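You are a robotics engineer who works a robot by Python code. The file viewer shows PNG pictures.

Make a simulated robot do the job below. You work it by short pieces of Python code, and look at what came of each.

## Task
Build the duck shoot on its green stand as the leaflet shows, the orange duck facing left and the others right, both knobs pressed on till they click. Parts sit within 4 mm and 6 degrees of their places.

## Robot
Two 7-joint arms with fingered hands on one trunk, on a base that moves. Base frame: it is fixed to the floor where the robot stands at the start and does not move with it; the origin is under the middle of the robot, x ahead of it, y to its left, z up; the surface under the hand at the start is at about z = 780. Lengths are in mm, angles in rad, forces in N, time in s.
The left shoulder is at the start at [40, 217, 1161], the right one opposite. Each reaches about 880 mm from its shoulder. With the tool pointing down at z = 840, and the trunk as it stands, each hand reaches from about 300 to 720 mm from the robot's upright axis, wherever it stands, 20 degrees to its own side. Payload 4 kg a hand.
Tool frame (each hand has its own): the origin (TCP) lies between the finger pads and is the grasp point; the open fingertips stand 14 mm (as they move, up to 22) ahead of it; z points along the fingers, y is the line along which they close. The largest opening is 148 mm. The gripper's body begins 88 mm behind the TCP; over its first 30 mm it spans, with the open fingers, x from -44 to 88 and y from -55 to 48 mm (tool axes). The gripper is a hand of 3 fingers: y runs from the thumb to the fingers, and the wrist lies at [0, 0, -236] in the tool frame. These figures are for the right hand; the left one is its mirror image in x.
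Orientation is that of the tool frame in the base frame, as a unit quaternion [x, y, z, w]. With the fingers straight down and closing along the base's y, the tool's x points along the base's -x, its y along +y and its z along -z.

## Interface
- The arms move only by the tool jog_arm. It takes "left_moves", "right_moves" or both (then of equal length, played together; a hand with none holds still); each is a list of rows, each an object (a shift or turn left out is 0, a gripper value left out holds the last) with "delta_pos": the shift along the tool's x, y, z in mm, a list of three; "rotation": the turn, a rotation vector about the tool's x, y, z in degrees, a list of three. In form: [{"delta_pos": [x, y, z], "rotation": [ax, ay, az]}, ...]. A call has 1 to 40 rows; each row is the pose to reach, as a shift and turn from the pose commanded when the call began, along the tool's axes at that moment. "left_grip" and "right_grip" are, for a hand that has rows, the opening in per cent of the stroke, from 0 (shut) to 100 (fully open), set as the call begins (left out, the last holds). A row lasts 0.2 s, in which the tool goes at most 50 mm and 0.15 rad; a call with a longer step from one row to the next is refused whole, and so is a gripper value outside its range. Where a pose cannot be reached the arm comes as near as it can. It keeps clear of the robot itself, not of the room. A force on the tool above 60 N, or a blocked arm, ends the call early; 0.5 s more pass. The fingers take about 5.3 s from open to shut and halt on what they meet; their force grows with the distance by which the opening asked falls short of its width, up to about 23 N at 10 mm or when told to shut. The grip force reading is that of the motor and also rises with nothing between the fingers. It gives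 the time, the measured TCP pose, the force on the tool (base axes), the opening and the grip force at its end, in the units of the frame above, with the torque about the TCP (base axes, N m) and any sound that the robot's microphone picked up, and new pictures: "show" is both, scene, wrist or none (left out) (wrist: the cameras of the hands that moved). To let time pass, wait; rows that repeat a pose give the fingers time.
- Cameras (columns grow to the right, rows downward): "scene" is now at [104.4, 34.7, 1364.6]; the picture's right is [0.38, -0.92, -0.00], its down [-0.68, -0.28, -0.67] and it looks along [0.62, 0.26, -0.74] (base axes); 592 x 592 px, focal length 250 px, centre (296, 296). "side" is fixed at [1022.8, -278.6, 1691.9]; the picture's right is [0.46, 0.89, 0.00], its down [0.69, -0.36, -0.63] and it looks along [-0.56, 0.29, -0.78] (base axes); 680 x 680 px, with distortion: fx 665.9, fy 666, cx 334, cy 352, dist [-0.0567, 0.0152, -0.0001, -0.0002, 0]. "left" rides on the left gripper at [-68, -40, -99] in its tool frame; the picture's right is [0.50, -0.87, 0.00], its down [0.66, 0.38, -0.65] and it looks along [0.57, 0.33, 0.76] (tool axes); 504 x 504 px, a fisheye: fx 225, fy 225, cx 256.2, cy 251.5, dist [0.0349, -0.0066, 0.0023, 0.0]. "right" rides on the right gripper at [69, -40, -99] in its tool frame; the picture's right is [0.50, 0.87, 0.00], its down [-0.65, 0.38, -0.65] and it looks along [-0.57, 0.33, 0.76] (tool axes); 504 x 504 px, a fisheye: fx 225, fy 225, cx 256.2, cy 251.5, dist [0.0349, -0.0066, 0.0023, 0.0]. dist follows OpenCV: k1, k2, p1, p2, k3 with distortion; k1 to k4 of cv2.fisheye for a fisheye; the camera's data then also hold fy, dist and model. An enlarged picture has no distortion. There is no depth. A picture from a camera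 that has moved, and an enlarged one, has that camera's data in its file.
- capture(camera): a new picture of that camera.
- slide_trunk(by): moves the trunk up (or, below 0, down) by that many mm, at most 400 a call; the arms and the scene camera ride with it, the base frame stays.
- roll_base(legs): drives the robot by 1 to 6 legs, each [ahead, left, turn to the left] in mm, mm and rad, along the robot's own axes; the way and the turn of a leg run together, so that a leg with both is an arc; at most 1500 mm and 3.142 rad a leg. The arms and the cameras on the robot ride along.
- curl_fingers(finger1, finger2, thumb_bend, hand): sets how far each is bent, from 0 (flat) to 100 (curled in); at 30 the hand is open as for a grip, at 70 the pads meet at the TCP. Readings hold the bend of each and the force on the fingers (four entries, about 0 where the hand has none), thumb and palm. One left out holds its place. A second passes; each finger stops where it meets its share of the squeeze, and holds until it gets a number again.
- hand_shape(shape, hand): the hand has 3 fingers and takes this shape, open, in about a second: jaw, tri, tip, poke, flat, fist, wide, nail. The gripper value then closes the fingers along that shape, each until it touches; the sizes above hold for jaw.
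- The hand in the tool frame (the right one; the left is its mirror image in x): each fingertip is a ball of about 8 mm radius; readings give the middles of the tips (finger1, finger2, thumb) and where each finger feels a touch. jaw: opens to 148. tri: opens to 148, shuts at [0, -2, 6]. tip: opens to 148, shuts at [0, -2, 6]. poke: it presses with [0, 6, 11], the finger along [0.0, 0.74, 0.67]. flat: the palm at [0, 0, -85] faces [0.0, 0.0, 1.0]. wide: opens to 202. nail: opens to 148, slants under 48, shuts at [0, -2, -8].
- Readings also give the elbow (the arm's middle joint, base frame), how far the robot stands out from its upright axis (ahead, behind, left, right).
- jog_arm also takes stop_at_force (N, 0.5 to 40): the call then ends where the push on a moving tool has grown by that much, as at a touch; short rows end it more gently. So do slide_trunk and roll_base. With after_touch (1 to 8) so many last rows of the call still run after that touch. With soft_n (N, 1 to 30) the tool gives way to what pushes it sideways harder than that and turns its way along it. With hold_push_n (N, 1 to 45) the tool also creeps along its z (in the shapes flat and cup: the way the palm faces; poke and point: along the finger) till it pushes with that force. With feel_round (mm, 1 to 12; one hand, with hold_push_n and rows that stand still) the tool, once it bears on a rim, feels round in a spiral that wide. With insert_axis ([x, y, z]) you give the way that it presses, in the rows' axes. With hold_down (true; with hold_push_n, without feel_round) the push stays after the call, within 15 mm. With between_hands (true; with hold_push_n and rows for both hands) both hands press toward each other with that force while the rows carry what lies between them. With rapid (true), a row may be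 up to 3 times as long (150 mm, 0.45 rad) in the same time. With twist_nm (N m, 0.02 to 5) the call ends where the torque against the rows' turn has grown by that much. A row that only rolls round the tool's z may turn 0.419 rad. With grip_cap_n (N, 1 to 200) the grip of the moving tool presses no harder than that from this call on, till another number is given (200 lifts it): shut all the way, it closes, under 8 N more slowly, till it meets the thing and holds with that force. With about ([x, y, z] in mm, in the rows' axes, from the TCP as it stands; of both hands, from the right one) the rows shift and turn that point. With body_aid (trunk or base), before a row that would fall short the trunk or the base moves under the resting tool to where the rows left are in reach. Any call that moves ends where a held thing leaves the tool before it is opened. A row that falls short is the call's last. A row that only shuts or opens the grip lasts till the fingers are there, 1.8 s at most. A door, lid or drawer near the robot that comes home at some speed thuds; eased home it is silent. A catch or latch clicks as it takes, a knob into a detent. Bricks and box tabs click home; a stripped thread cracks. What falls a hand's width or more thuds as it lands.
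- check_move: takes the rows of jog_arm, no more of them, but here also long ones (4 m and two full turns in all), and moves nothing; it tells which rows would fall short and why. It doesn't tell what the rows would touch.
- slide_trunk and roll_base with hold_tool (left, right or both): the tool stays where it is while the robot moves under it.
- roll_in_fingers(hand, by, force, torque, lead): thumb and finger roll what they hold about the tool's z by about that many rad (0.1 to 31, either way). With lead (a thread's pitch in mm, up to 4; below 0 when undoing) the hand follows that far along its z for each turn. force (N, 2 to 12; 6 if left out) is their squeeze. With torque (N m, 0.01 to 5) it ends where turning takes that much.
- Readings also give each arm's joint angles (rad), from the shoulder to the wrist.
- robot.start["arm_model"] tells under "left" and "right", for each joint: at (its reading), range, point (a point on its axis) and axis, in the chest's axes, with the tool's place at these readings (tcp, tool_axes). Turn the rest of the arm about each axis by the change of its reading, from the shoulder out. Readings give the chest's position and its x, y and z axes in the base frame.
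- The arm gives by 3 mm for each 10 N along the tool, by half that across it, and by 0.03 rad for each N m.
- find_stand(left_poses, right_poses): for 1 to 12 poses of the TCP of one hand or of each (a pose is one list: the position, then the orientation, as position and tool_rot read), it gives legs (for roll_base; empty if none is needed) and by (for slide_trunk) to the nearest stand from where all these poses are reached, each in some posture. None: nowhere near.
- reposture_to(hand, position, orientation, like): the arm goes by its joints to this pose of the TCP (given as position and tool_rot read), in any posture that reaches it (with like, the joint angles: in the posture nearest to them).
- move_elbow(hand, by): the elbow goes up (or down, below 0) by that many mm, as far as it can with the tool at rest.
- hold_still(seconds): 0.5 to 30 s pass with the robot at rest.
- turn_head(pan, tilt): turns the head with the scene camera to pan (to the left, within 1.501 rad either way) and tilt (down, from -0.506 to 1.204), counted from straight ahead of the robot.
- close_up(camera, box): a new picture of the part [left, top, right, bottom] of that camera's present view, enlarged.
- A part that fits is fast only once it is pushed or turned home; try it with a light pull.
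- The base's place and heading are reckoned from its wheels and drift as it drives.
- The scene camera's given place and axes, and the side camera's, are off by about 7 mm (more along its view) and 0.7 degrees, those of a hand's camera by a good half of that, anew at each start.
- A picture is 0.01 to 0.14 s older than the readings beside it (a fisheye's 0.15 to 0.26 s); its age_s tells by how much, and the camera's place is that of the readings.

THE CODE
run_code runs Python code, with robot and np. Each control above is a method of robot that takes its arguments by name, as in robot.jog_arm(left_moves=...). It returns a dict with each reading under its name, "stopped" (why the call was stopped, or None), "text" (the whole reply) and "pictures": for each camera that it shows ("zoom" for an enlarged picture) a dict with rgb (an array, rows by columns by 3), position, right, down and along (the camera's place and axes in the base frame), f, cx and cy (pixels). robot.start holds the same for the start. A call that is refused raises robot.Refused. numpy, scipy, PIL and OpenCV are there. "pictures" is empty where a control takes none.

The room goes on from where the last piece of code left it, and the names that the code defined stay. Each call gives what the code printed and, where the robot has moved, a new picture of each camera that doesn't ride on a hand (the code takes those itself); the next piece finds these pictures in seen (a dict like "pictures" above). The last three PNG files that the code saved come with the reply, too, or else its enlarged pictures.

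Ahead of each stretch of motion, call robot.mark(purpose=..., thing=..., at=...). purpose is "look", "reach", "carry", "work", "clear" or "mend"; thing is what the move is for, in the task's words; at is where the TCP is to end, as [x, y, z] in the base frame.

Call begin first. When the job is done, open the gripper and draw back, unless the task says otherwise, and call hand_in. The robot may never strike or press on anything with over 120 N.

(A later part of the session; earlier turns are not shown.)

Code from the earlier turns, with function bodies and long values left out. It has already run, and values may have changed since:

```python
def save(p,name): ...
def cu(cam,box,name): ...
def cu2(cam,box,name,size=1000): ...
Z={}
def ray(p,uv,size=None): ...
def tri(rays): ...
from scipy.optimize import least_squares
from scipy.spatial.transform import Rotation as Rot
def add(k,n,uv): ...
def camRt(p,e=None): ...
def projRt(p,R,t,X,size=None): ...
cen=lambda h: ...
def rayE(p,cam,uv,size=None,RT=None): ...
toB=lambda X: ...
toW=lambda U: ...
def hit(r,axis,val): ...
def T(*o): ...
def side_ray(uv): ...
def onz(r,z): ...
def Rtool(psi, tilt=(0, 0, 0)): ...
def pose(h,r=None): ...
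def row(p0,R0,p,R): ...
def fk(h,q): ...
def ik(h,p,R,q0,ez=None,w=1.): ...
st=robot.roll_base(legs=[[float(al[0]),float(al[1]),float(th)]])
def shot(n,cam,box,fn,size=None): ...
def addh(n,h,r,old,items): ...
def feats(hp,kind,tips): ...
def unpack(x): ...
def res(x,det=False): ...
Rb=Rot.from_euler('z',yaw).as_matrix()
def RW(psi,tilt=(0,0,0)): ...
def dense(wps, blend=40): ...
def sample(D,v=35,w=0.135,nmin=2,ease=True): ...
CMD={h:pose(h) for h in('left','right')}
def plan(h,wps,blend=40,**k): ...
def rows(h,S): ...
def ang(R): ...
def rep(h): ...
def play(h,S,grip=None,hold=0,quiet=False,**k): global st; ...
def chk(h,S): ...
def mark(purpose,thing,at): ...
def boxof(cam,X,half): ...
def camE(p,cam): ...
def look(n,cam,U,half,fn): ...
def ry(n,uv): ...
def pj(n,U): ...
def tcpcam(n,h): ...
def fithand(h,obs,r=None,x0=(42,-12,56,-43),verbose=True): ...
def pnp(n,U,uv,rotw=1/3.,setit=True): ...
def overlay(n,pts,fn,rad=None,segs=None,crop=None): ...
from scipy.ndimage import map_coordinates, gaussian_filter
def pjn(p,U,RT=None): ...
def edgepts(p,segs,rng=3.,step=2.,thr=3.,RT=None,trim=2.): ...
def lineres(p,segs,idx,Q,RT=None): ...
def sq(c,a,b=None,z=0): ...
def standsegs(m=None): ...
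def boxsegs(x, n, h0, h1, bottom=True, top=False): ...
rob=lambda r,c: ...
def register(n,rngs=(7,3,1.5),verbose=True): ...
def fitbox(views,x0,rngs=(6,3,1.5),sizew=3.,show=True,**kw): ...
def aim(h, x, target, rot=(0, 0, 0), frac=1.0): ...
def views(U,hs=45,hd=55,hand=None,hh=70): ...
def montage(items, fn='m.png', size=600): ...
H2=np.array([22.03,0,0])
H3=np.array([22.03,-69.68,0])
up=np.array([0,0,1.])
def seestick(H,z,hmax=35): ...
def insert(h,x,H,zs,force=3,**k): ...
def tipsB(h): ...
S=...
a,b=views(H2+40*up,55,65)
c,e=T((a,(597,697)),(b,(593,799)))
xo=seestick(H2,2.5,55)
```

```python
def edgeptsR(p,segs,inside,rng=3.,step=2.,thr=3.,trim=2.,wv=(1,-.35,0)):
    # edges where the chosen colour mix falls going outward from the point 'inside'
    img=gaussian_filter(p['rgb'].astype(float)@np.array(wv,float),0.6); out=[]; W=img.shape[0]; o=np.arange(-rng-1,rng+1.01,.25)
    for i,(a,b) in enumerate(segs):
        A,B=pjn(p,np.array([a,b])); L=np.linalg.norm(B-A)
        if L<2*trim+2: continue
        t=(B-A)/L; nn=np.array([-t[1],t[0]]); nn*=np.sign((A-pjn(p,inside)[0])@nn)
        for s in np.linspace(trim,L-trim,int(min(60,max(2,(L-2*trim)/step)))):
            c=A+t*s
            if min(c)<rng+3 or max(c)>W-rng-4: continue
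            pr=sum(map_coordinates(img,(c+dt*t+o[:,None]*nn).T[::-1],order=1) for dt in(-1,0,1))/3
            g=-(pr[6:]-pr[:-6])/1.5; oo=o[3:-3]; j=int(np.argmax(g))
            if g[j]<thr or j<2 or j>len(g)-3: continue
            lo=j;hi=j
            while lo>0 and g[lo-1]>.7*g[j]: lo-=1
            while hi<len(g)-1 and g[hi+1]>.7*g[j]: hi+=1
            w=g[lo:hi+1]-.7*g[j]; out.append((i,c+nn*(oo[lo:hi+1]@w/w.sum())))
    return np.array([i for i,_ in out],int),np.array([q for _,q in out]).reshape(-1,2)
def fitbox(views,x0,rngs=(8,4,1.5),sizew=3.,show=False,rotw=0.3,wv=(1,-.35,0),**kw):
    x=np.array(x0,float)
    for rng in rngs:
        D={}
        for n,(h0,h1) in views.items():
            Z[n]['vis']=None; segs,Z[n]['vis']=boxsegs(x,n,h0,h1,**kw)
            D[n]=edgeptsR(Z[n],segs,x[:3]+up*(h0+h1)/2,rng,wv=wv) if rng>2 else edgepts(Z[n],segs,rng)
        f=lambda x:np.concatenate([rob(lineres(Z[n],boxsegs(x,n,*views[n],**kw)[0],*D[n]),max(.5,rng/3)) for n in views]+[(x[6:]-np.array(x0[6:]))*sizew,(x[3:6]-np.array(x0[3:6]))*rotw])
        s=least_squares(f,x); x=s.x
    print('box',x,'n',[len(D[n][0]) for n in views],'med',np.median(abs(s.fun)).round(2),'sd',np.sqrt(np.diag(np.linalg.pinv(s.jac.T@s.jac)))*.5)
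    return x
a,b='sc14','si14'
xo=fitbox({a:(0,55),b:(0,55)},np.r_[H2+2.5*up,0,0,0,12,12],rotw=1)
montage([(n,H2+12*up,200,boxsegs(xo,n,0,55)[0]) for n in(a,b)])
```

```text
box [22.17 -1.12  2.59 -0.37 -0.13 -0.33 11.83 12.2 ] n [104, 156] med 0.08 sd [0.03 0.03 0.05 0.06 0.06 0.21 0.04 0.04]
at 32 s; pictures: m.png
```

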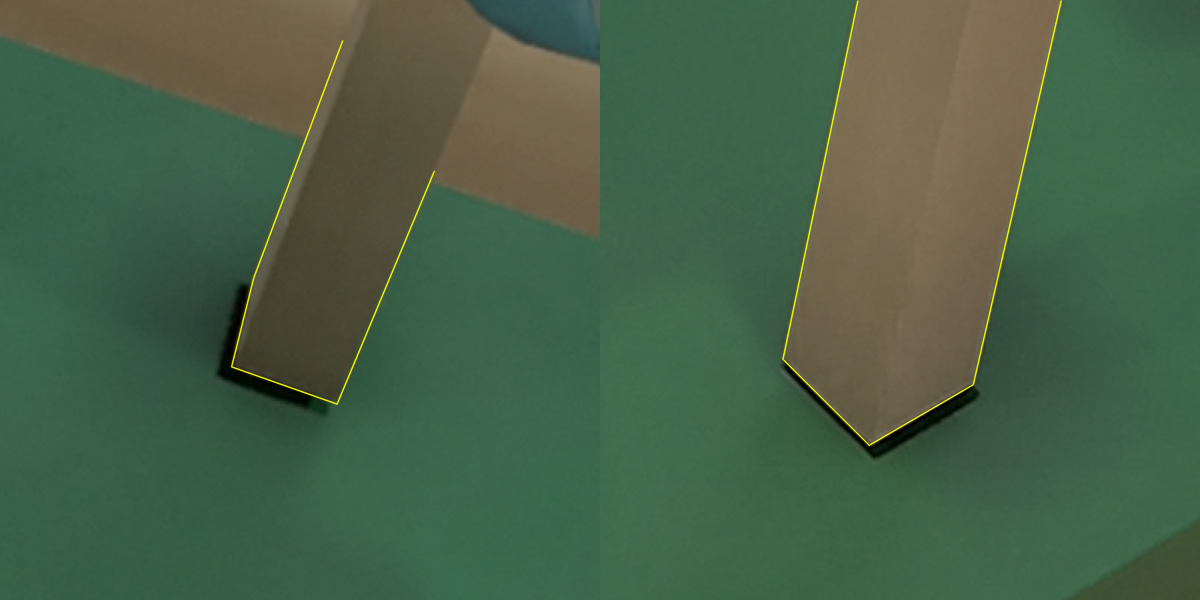

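```python
def insert(h,x,H,zs,force=3,**k):
    x=np.array(x,float); x[3:6]=0
    S=[aim(h,x,H+z*up) for z in zs]; c0=CMD[h]; p0=pose(h)[0]
    play(h,S,stop_at_force=force,quiet=True,**k)
    if st['stopped'] is not None:
        c=S[-1][0].copy(); c[2]=c0[0][2]+pose(h)[0][2]-p0[2]; CMD[h]=(c,S[-1][1])
    rep(h); print('bottom about',x[2]+pose(h)[0][2]-p0[2])
insert('right',xo,H2,[2.2,1.5,.8,0,-1,-3,-6,-9,-12,-15,-17,-19,-20,-21,-22,-23])
a,b=views(H2+25*up); montage([(n,H2+20*up,300,None) for n in(a,b)])
```

```text
right t 36.2 stopped stopped in row 16 (right hand): the force on the tool changed by as much as was asked; the commanded pose now lies on the row's line, as far along as the tool got | B [16.37 -0.23 92.48] psi,tilt [180.6    0.89  -1.35] | cmd [16.36  0.41 92.12] [180.88   0.85  -1.16]
  F [-0.55 -0.33  0.9 ] T [ 0.02 -0.   -0.01] w 14.1 gf 23.1 ff [0.0, 0.0, 0.0, 0.0, 21.5, 0.1] bend [71.0, 71.0, 64.0]
  tips [[5.6, 5.1, 3.7], [-4.6, 5.0, 3.5], [-0.2, -17.2, 5.2]] q [1.581, 0.26, -1.616, 1.991, -2.187, 1.834, 1.141] chest [121.2, 153.4, 1161.2]
   right_touch [None, None, [-0.4, -12.3, 5.6]]
   right joints allow a turn about the tool's z of [2.269, -4.363]
   stopped in row 16 (right hand) the force on the tool changed by as much as was asked; the commanded pose now lies on the row's line, as far along as the tool got
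bottom about -21.306848198939974
reg sc15 [-0.09 -0.08  0.15 -0.05  0.1   0.15] n 93 med 0.13
reg si15 [ 0.08  0.07 -0.01  0.03 -0.03 -0.03] n 78 med 0.34
at 36 s; pictures: scene, side, m.png
```

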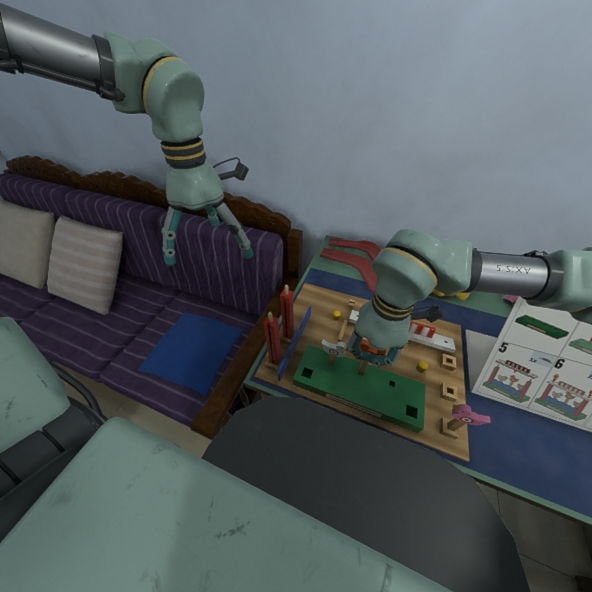

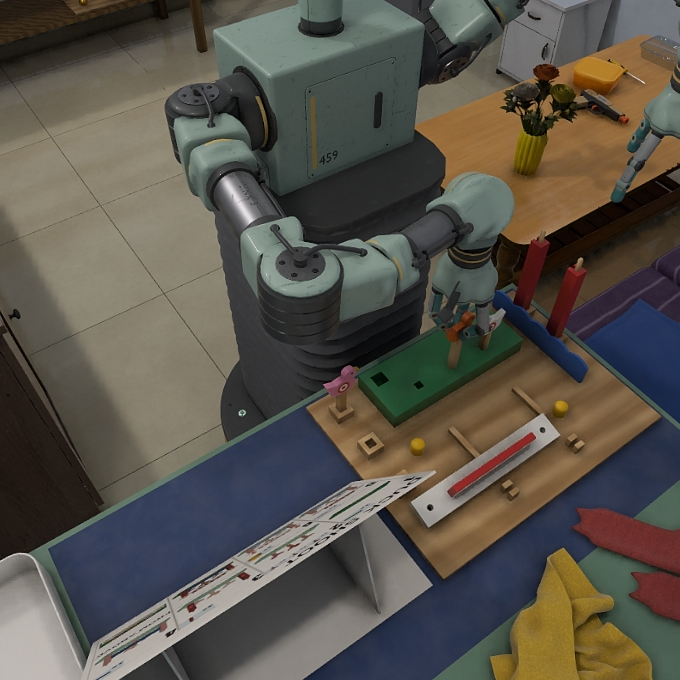

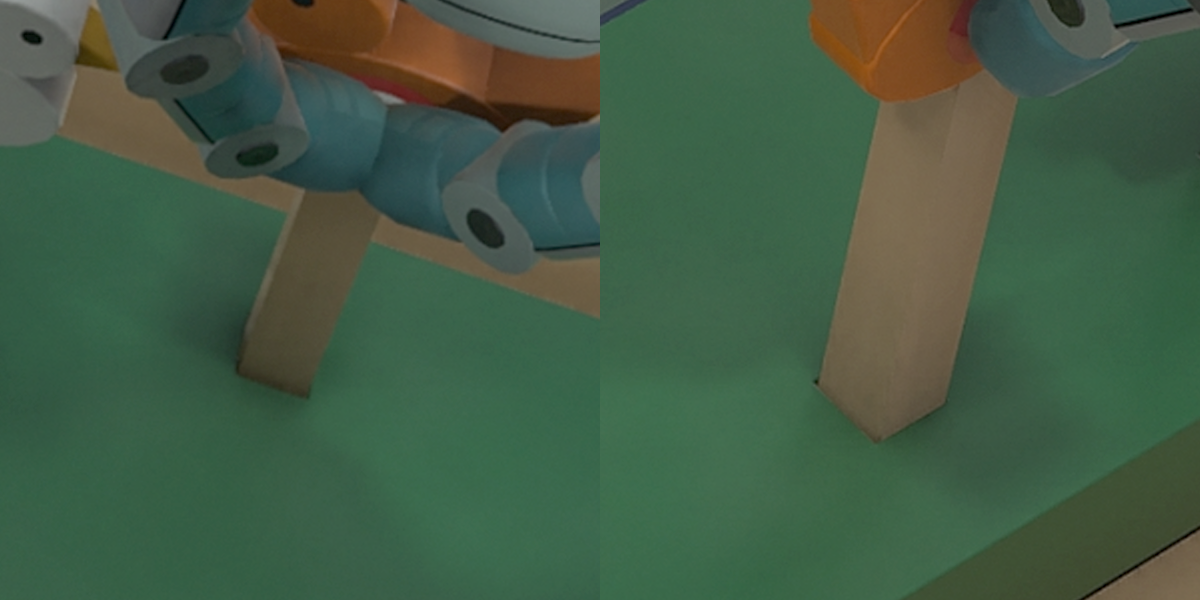

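```python
mark('clear','orange duck',toW((16,0,150)))
play('right',[CMD['right']],grip=24,quiet=True)
CMD['right']=((CMD['right'][0]+pose('right')[0])/2,CMD['right'][1])
mark('reach','pink duck',toW((-25,-193.9,56)))
S=plan('right',[(toW((16,0,172)),CMD['right'][1]),(toW((-25,-193.9,150)),RW(180.3)),(toW((-25,-193.9,56)),RW(180.3))],blend=[28,40],v=28)
print(chk('right',S))
play('right',S)
assert st['stopped'] is None and np.linalg.norm(pose('right')[0]-CMD['right'][0])<3.5
play('right',[CMD['right']],grip=0)
S=plan('right',[(toW((-24.8,-193.9,76)),RW(180.3))],v=8,ease=False)
S+=sample(dense([S[-1],(toW((-25,-194,104)),RW(180.3)),(toW((5,-150,112)),RW(265)),(toW((27,-95,112)),RW(350)),(toW((27,-69.7,108)),RW(360.3,(0,1.1,0))),(toW((27,-69.7,91)),RW(360.3,(0,1.1,0)))],blend=[15,25,12,10]),v=30,w=.145)
print(len(S),chk('right',S))
```

```text
every row is in reach
right fingertips at the last pose, as now bent (base frame): [[483.0, -18.0, 871.0], [477.0, 25.0, 871.0], [517.0, 9.0, 871.0]]
right t 42.0 stopped None | B [ -24.23 -193.5    56.68] psi,tilt [180.12   0.16  -0.01] | cmd [ -25.  -193.9   56. ] [180.3   0.    0. ]
  F [ 0.56 -0.37 -0.2 ] T [-0.02  0.   -0.01] w 36.1 gf 0.2 ff [0.0, 0.0, 0.0, 0.0, 0.0, 0.0] bend [60.0, 60.0, 60.0]
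  tips [[21.9, 14.0, 5.6], [-22.1, 13.2, 6.1], [0.1, -25.1, 5.9]] q [1.515, 0.831, -1.691, 2.347, -2.271, 1.784, 0.965] chest [121.5, 149.1, 1160.8]
   right joints allow a turn about the tool's z of [2.618, -4.363]
right t 44.1 stopped None | B [ -24.12 -193.42   56.58] psi,tilt [180.12   0.16  -0.01] | cmd [ -25.  -193.9   56. ] [180.3   0.    0. ]
  F [-0.   -0.81  0.8 ] T [ 0.01 -0.05 -0.05] w 15.9 gf 22.8 ff [0.0, 21.0, 0.0, 0.0, 22.0, 0.0] bend [71.0, 71.0, 65.0]
  tips [[6.1, 5.9, 3.1], [-5.3, 6.2, 3.4], [-0.2, -15.8, 4.8]] q [1.515, 0.831, -1.691, 2.347, -2.272, 1.784, 0.967] chest [121.5, 149.1, 1160.8]
   left_mean force [0.0, 0.06, 0.12]
   right_mean force [-0.11, 0.14, 0.02]
   right_touch [None, [-3.6, 3.0, 4.6], [-0.2, -10.1, 5.3]]
   right joints allow a turn about the tool's z of [2.618, -4.363]
28 right hand would fall short: row 28 (row 28: joint 5, 7 at its end (1 is at the shoulder); short by 3.0 mm and 0.559 rad; another posture of the arm reaches the last pose; with body_aid the robot looks for a place from which the rows are in reach)
right fingertips at the last pose, as now bent (base frame): [[533.0, 142.0, 909.0], [535.0, 131.0, 909.0], [512.0, 133.0, 908.0]]
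at 44 s; pictures: scene, side
```

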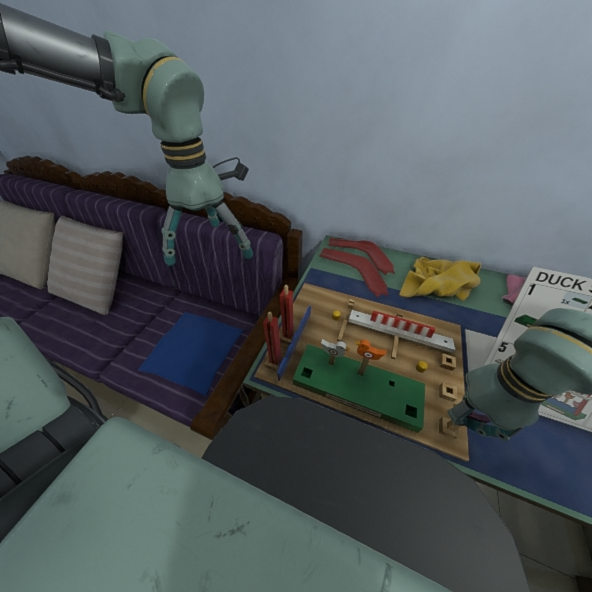

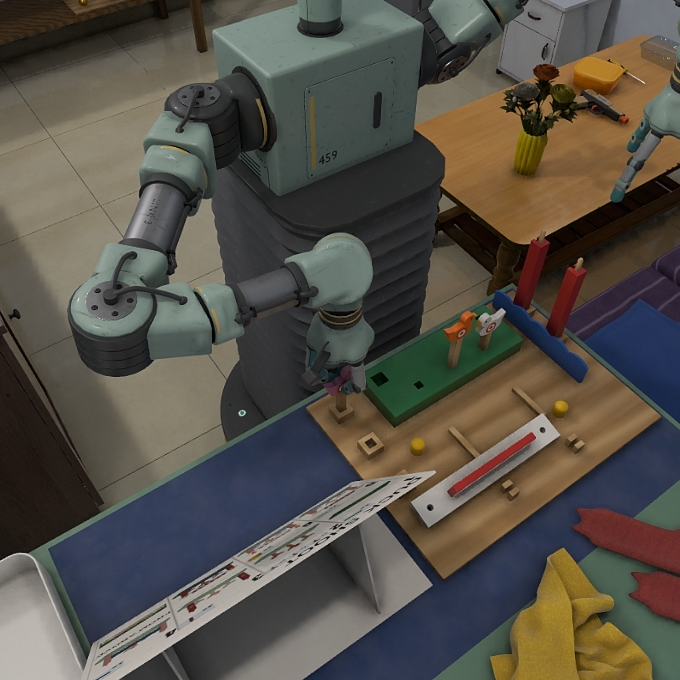

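```python
print([np.round(r['rotation'],1) for r in rows('right',S)[-3:]])
S=plan('right',[(toW((-24.8,-193.9,76)),RW(180.3))],v=8,ease=False)
S+=sample(dense([S[-1],(toW((-25,-194,104)),RW(180.3)),(toW((5,-150,112)),RW(265)),(toW((27,-95,112)),RW(350)),(toW((27,-69.7,108)),RW(360.1,(0,1.1,0))),(toW((27,-69.7,91)),RW(360.1,(0,1.1,0)))],blend=[15,25,12,10]),v=30,w=.142)
c=chk('right',S); print(c)
assert c.startswith('every')
mark('carry','pink duck',toW((27,-69.7,61)))
play('right',S)
a,b=views(H3+30*up,50,60)
xp=fitbox({a:(0,35),b:(0,35)},np.r_[H3+10.5*up,0,0,0,12,12],rngs=(12,6,3,1.5))
montage([(n,H3+25*up,350,boxsegs(xp,n,0,35)[0]) for n in(a,b)],size=700)
```

```text
[array([   0. ,   -0.9, -175.2]), array([   0. ,   -1.7, -179.9]), array([ -0. ,   1.7, 180. ])]
every row is in reach
right fingertips at the last pose, as now bent (base frame): [[533.0, 142.0, 909.0], [535.0, 131.0, 909.0], [512.0, 133.0, 908.0]]
Traceback (most recent call last):
  File "code34", line 8, in <module>
    play('right',S)
    ~~~~^^^^^^^^^^^
  File "code18", line 53, in play
    st=robot.jog_arm(**a,**k)
Refused: row 14 steps farther than a row can; nothing moved
at 44 s; pictures: scene, side
```

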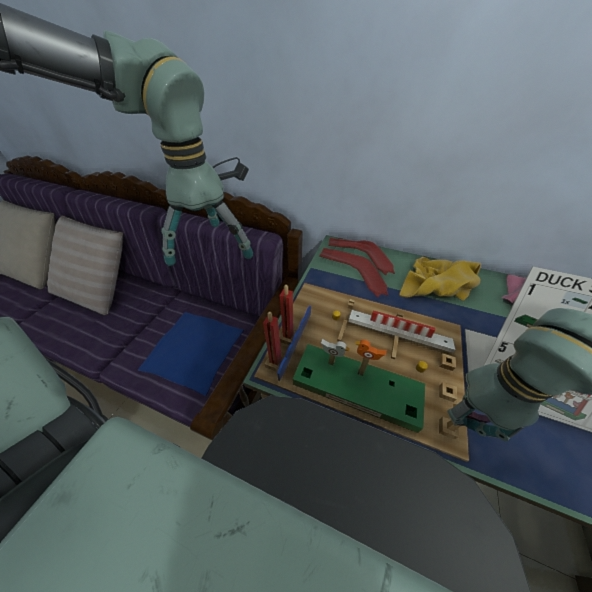

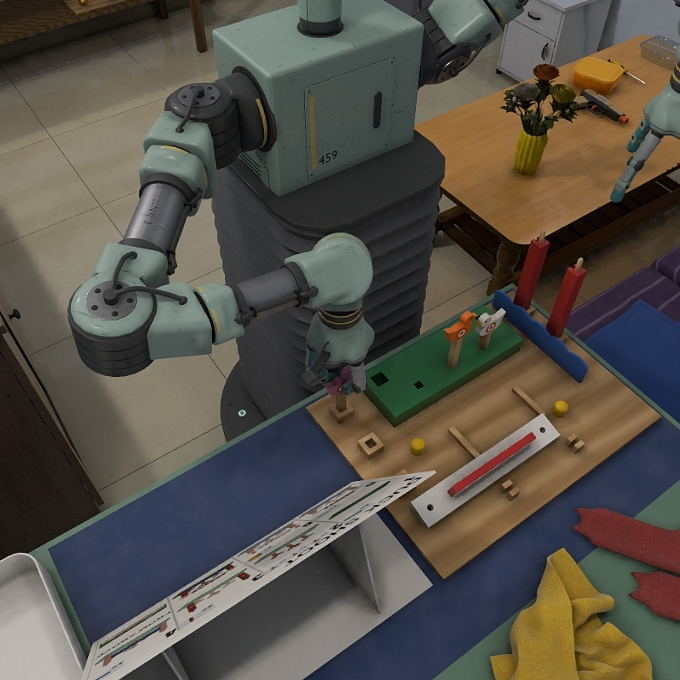

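```python
def sample(D,v=35,w=0.135,nmin=2,ease=True):
    e=[0]+[max(np.linalg.norm(b[0]-a[0])/v,Rot.from_matrix(a[1].T@b[1]).magnitude()/w)+1e-9 for a,b in zip(D[:-1],D[1:])]
    e=np.cumsum(e); n=nmin
    while True:
        k=np.arange(n); sp=np.minimum(1,np.minimum((k+1)/2.5,(n-k)/3.)) if ease else np.ones(n)
        if sp.sum()>=e[-1]: break
        n+=1
    out=[]
    for x in np.cumsum(sp)/sp.sum()*e[-1]:
        f=np.interp(x,e,np.arange(len(D))); i=min(int(f),len(D)-2); s=f-i; A,B=D[i],D[i+1]
        out.append((A[0]+(B[0]-A[0])*s,A[1]@Rot.from_rotvec(Rot.from_matrix(A[1].T@B[1]).as_rotvec()*s).as_matrix()))
    return out
S=plan('right',[(toW((-24.8,-193.9,76)),RW(180.3))],v=8,ease=False)
S+=sample(dense([S[-1],(toW((-25,-194,104)),RW(180.3)),(toW((5,-150,112)),RW(265)),(toW((27,-95,112)),RW(350)),(toW((27,-69.7,108)),RW(360.1,(0,1.1,0))),(toW((27,-69.7,91)),RW(360.1,(0,1.1,0)))],blend=[15,25,12,10]),v=20,w=.14)
mark('carry','pink duck',toW((27,-69.7,61)))
play('right',S)
a,b=views(H3+30*up,50,60)
xp=fitbox({a:(0,35),b:(0,35)},np.r_[H3+10.5*up,0,0,0,12,12],rngs=(12,6,3,1.5))
montage([(n,H3+25*up,350,boxsegs(xp,n,0,35)[0]) for n in(a,b)],size=700)
```

```text
right t 50.4 stopped None | B [ 28.54 -68.57  91.28] psi,tilt [359.96   0.04   0.65] | cmd [ 27.  -69.7  91. ] [ 0.1 -0.   1.1]
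  F [-0.06 -0.5   0.4 ] T [-0.02 -0.01 -0.04] w 15.4 gf 22.7 ff [0.0, 0.0, 0.0, 0.0, 21.8, 0.0] bend [71.0, 71.0, 65.0]
  tips [[6.1, 5.9, 3.1], [-5.3, 6.2, 3.4], [-0.2, -15.8, 4.8]] q [1.829, 0.396, -1.934, 2.042, -1.881, 1.463, -1.983] chest [122.3, 151.5, 1160.8]
   right_touch [None, None, [-0.8, -10.9, 5.4]]
   right joints allow a turn about the tool's z of [5.585, -1.047]
reg sc16 [ 0.3  -0.22 -0.75  0.19  0.08 -0.16] n 160 med 0.18
reg si16 [-0.02  0.21 -0.09  0.   -0.03 -0.1 ] n 204 med 0.24
box [ 22.84 -68.13  10.94  -0.93  -0.25  -0.29  12.01  12.03] n [73, 106] med 0.09 sd [0.03 0.03 0.06 0.14 0.17 0.3  0.05 0.04]
at 50 s; pictures: scene, side, m.png
```

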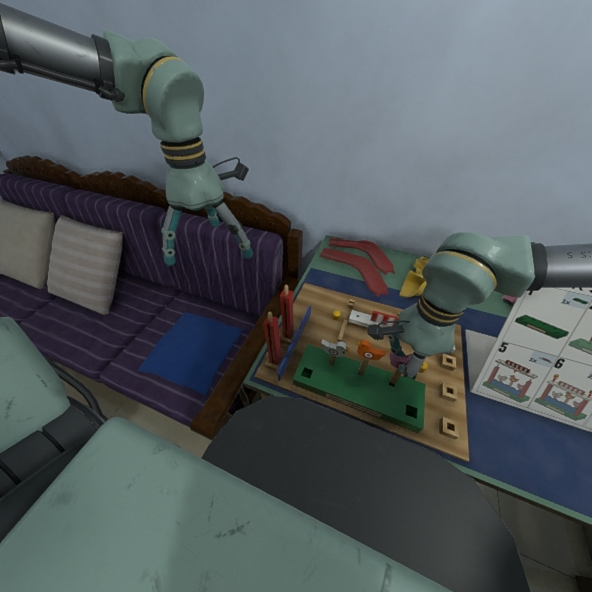

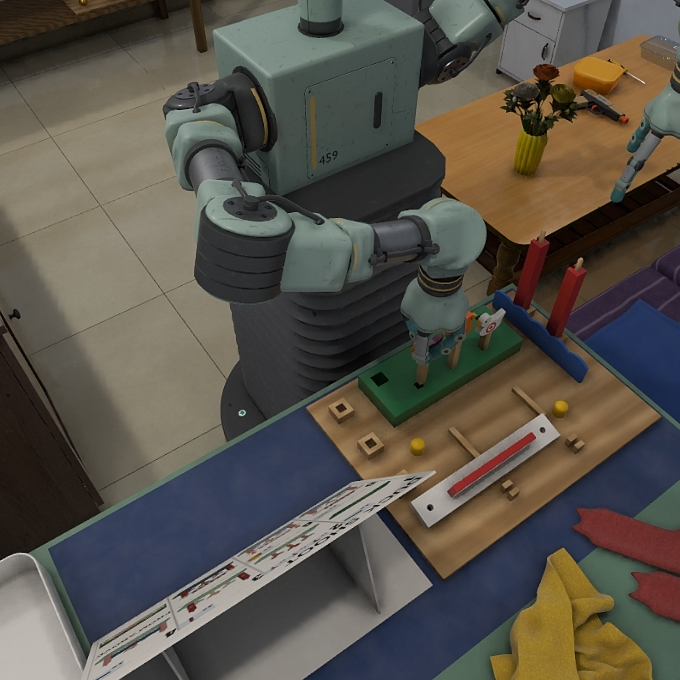

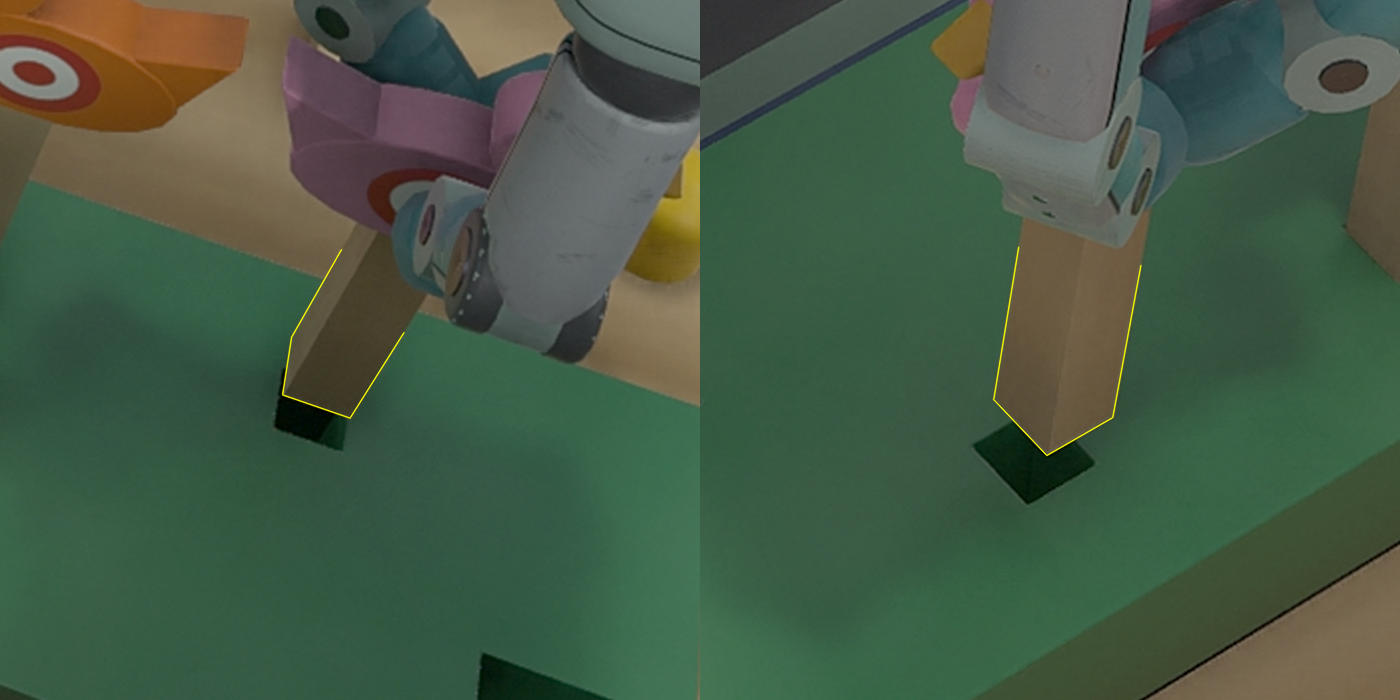

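```python
play('right',plan('right',[aim('right',xp,H3+2.5*up)],v=5),quiet=True)
a,b=views(H3+25*up)
xp=fitbox({a:(0,35),b:(0,35)},np.r_[H3+2.5*up,0,0,0,12,12],rotw=1)
montage([(n,H3+12*up,200,boxsegs(xp,n,0,35)[0]) for n in(a,b)],'m0.png')
assert np.abs(xp[3:6]).max()<1.2 and np.abs(xp[:2]-H3[:2]).max()<1.6
insert('right',xp,H3,[2.2,1.5,.8,0,-1,-3,-6,-9,-12,-15,-17,-19,-20,-21,-22,-23])
a,b=views(H3+45*up); montage([(n,H3+45*up,450,None) for n in(a,b)])
```

```text
reg sc17 [ 0.55 -0.33 -1.18  0.22  0.13 -0.16] n 150 med 0.23
reg si17 [ 0.03  0.19 -0.07  0.07 -0.06 -0.01] n 185 med 0.25
box [ 21.12 -69.36   2.05  -0.36  -0.05  -0.03  12.    12.03] n [77, 114] med 0.06 sd [0.03 0.03 0.05 0.12 0.15 0.24 0.04 0.04]
right t 55.8 stopped stopped in row 16 (right hand): the force on the tool changed by as much as was asked; the commanded pose now lies on the row's line, as far along as the tool got | B [ 28.71 -71.92  58.98] psi,tilt [359.81   0.73   1.25] | cmd [ 27.45 -72.85  59.01] [0.41 0.92 1.35]
  F [-0.53 -0.94  1.2 ] T [-0.03  0.01  0.  ] w 15.4 gf 22.7 ff [0.1, 0.0, 0.0, 0.0, 22.3, 0.0] bend [71.0, 71.0, 65.0]
  tips [[6.1, 5.9, 3.1], [-5.3, 6.2, 3.4], [-0.2, -15.8, 4.8]] q [1.763, 0.401, -1.965, 2.032, -1.934, 1.414, -1.963] chest [122.2, 151.6, 1160.8]
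   right_touch [None, None, [-0.4, -11.8, 4.6]]
   right joints allow a turn about the tool's z of [5.585, -1.047]
   stopped in row 16 (right hand) the force on the tool changed by as much as was asked; the commanded pose now lies on the row's line, as far along as the tool got
bottom about -21.454328175738624
reg sc18 [ 0.6  -0.42 -1.33  0.16  0.13 -0.15] n 146 med 0.21
reg si18 [ 0.03  0.17 -0.06  0.04 -0.04 -0.05] n 152 med 0.27
at 56 s; pictures: scene, side, m0.png, m.png
```

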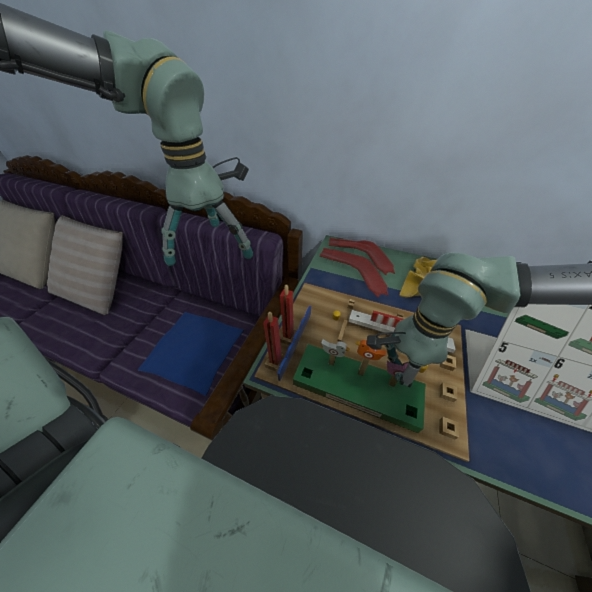

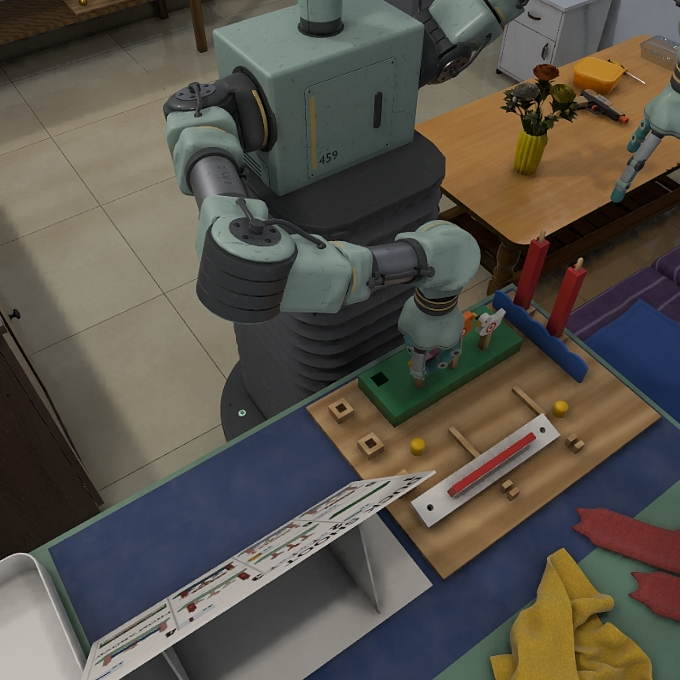

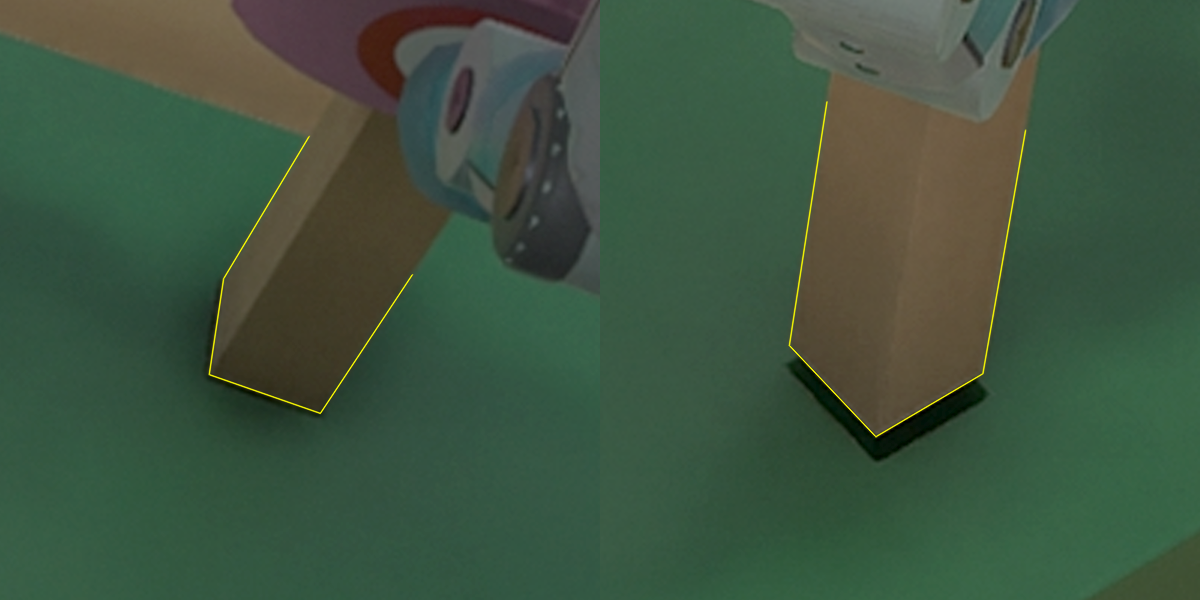

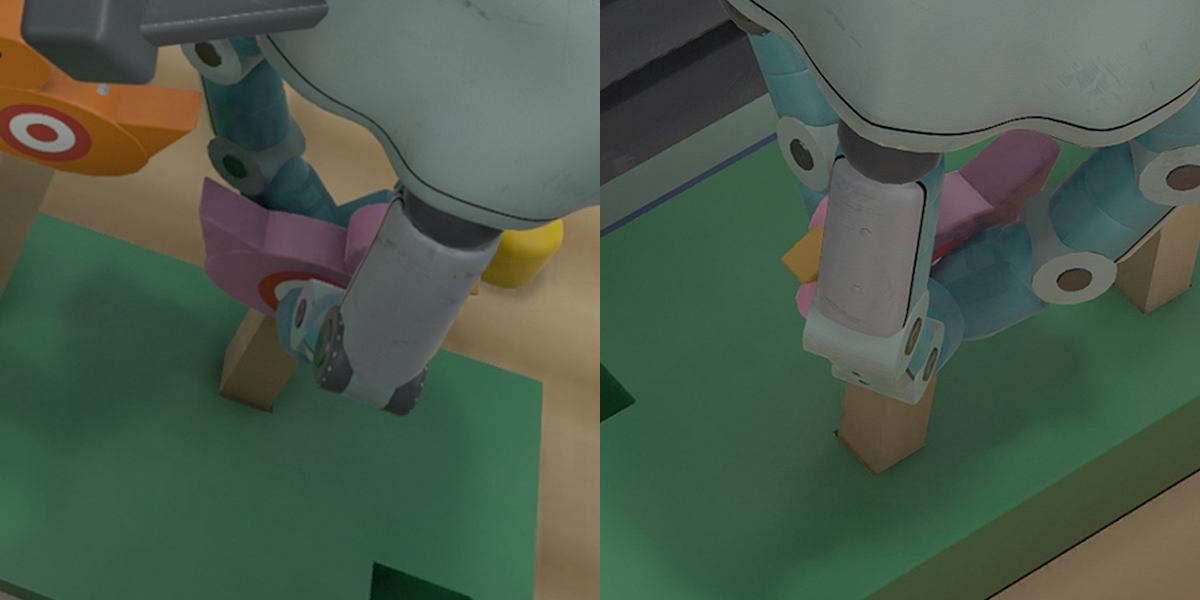

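```python
for n in('s_left','d_left','s2_l','l_po'): register(n)
PX={}
for nm,c in(('p1',(-15,198.8)),('p2',(64.6,198.7))):
    PX[nm]=fitbox({'s_left':(70,170.5),'d_left':(70,170.5),'s2_l':(70,170.5)},[c[0],c[1],-26,0,0,0,21.7,21.7],rngs=(2,1.5),sizew=.1,bottom=False,top=True,rotw=1)
montage([(n,(20,198,100),450,boxsegs(PX['p2'],n,70,170.5,bottom=False,top=True)[0]) for n in('s2_l','d_left')])
seq=[((28,-72,160),360),((0,60,200),315),((-15,195.6,205),270),((-15,195.6,121),270),((-15,195.6,185),270),((-27,0,185),225),((-27,-114.5,165),181),((-27,-114.5,123),181),((-27,-114.5,205),181),((61.6,198.7,205),181),((61.6,198.7,121),181),((61.6,198.7,185),181),((-24,111.5,185),270),((-24,111.5,123),270),((-24,111.5,205),270),((53,168,150),270),((53,168,14),270),((53,168,230),270),((-20,0,230),359),((-20,0,40),359)]
print(chk('right',[(toW(p),RW(a)) for p,a in seq]))
print(chk('left',[(CMD['left'][0]+Rb@[0,110,0],CMD['left'][1])]))
```

```text
reg s_left [-0.02 -0.14 -0.02 -0.25 -0.09  0.17] n 131 med 0.09
reg d_left [ 0.07  0.08 -0.06 -0.01 -0.05 -0.04] n 145 med 0.23
reg s2_l [ 0.17 -0.08 -0.51 -0.12 -0.    0.22] n 162 med 0.08
reg l_po [-0.11 -0.06 -0.4   0.12  0.05  0.23] n 91 med 0.1
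box [-15.   199.11 -25.91   0.03   0.08   0.13  21.86  21.87] n [152, 149, 155] med 0.13 sd [0.07 0.08 0.05 0.03 0.03 0.25 0.06 0.06]
box [ 64.71 199.34 -25.84   0.13   0.05   0.17  21.69  22.02] n [146, 149, 147] med 0.11 sd [0.08 0.08 0.05 0.03 0.03 0.25 0.06 0.06]
every row is in reach
right fingertips at the last pose, as now bent (base frame): [[478.0, 205.0, 859.0], [480.0, 194.0, 859.0], [457.0, 196.0, 857.0]]
every row is in reach
left fingertips at the last pose, as now bent (base frame): [[541.0, 713.0, 1067.0], [401.0, 695.0, 1067.0], [487.0, 582.0, 1067.0]]
at 56 s; pictures: scene, side, m.png
```

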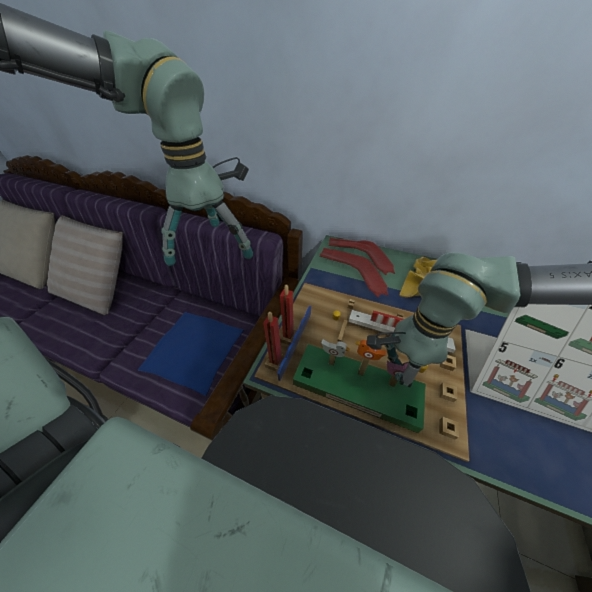

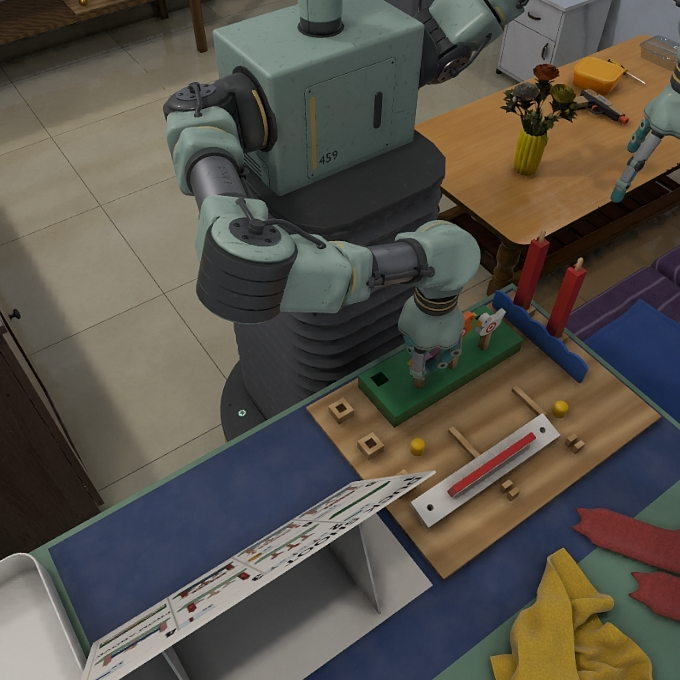

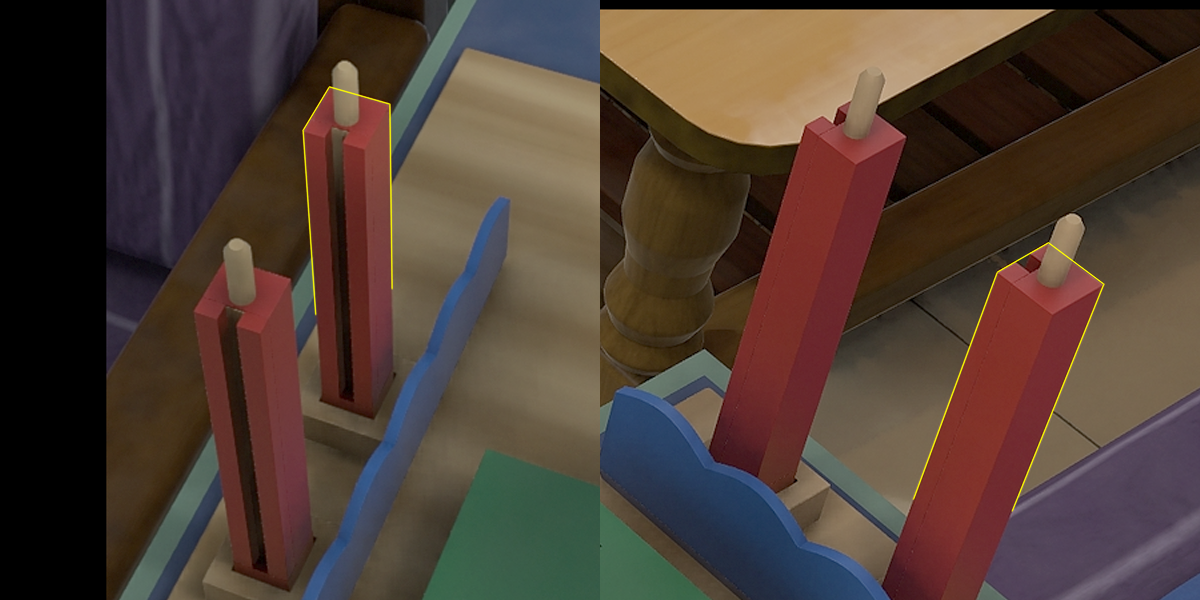

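```python
mark('clear','pink duck',toW((28,-72,150)))
play('right',[CMD['right']],grip=22,quiet=True)
CMD['right']=((CMD['right'][0]+pose('right')[0])/2,CMD['right'][1])
mark('reach','near red post',toW((-14.8,196,121)))
S=plan('right',[(toW((29,-73,165)),CMD['right'][1]),(toW((8,50,205)),RW(315)),(toW((-14.8,196,215)),RW(270.3)),(toW((-14.8,196,180)),RW(270.3))],blend=[35,40,18],v=32)
SL=plan('left',[(CMD['left'][0]+Rb@[0,110,0],CMD['left'][1])],nmin=len(S)-5); SL+=[SL[-1]]*(len(S)-len(SL))
st=robot.jog_arm(right_moves=rows('right',S),left_moves=rows('left',SL),right_grip=29)
CMD['right']=S[-1];CMD['left']=SL[-1]; rep('right')
look('s7','scene',(-15,196,160),55,'a.png'); look('d7','side',(-15,196,160),60,'b.png'); look('r7','right',(-15,196,140),100,'c.png')
for n,fn in(('s7','a.png'),('d7','b.png')): overlay(n,tipsB('right'),fn,rad=8)
```

```text
right t 62.3 stopped None | B [-11.78 194.74 181.18] psi,tilt [270.26   0.09  -0.35] | cmd [-14.8 196.  180. ] [270.3   0.    0. ]
  F [ 0.23  0.98 -0.4 ] T [-0.02  0.04 -0.02] w 43.7 gf 0.1 ff [0.1, 0.0, 0.0, 0.0, 0.1, 0.1] bend [59.0, 58.0, 58.0]
  tips [[25.6, 13.8, 6.3], [-25.3, 14.7, 5.8], [-0.6, -29.0, 6.6]] q [1.927, -0.295, -1.696, 1.435, -1.712, 1.674, -0.407] chest [120.5, 152.9, 1161.4]
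   left joints allow a turn about the tool's z of [1.222, -4.887]
   right joints allow a turn about the tool's z of [3.491, -2.443]
at 62 s; pictures: scene, side, c.png, a.png, b.png
```

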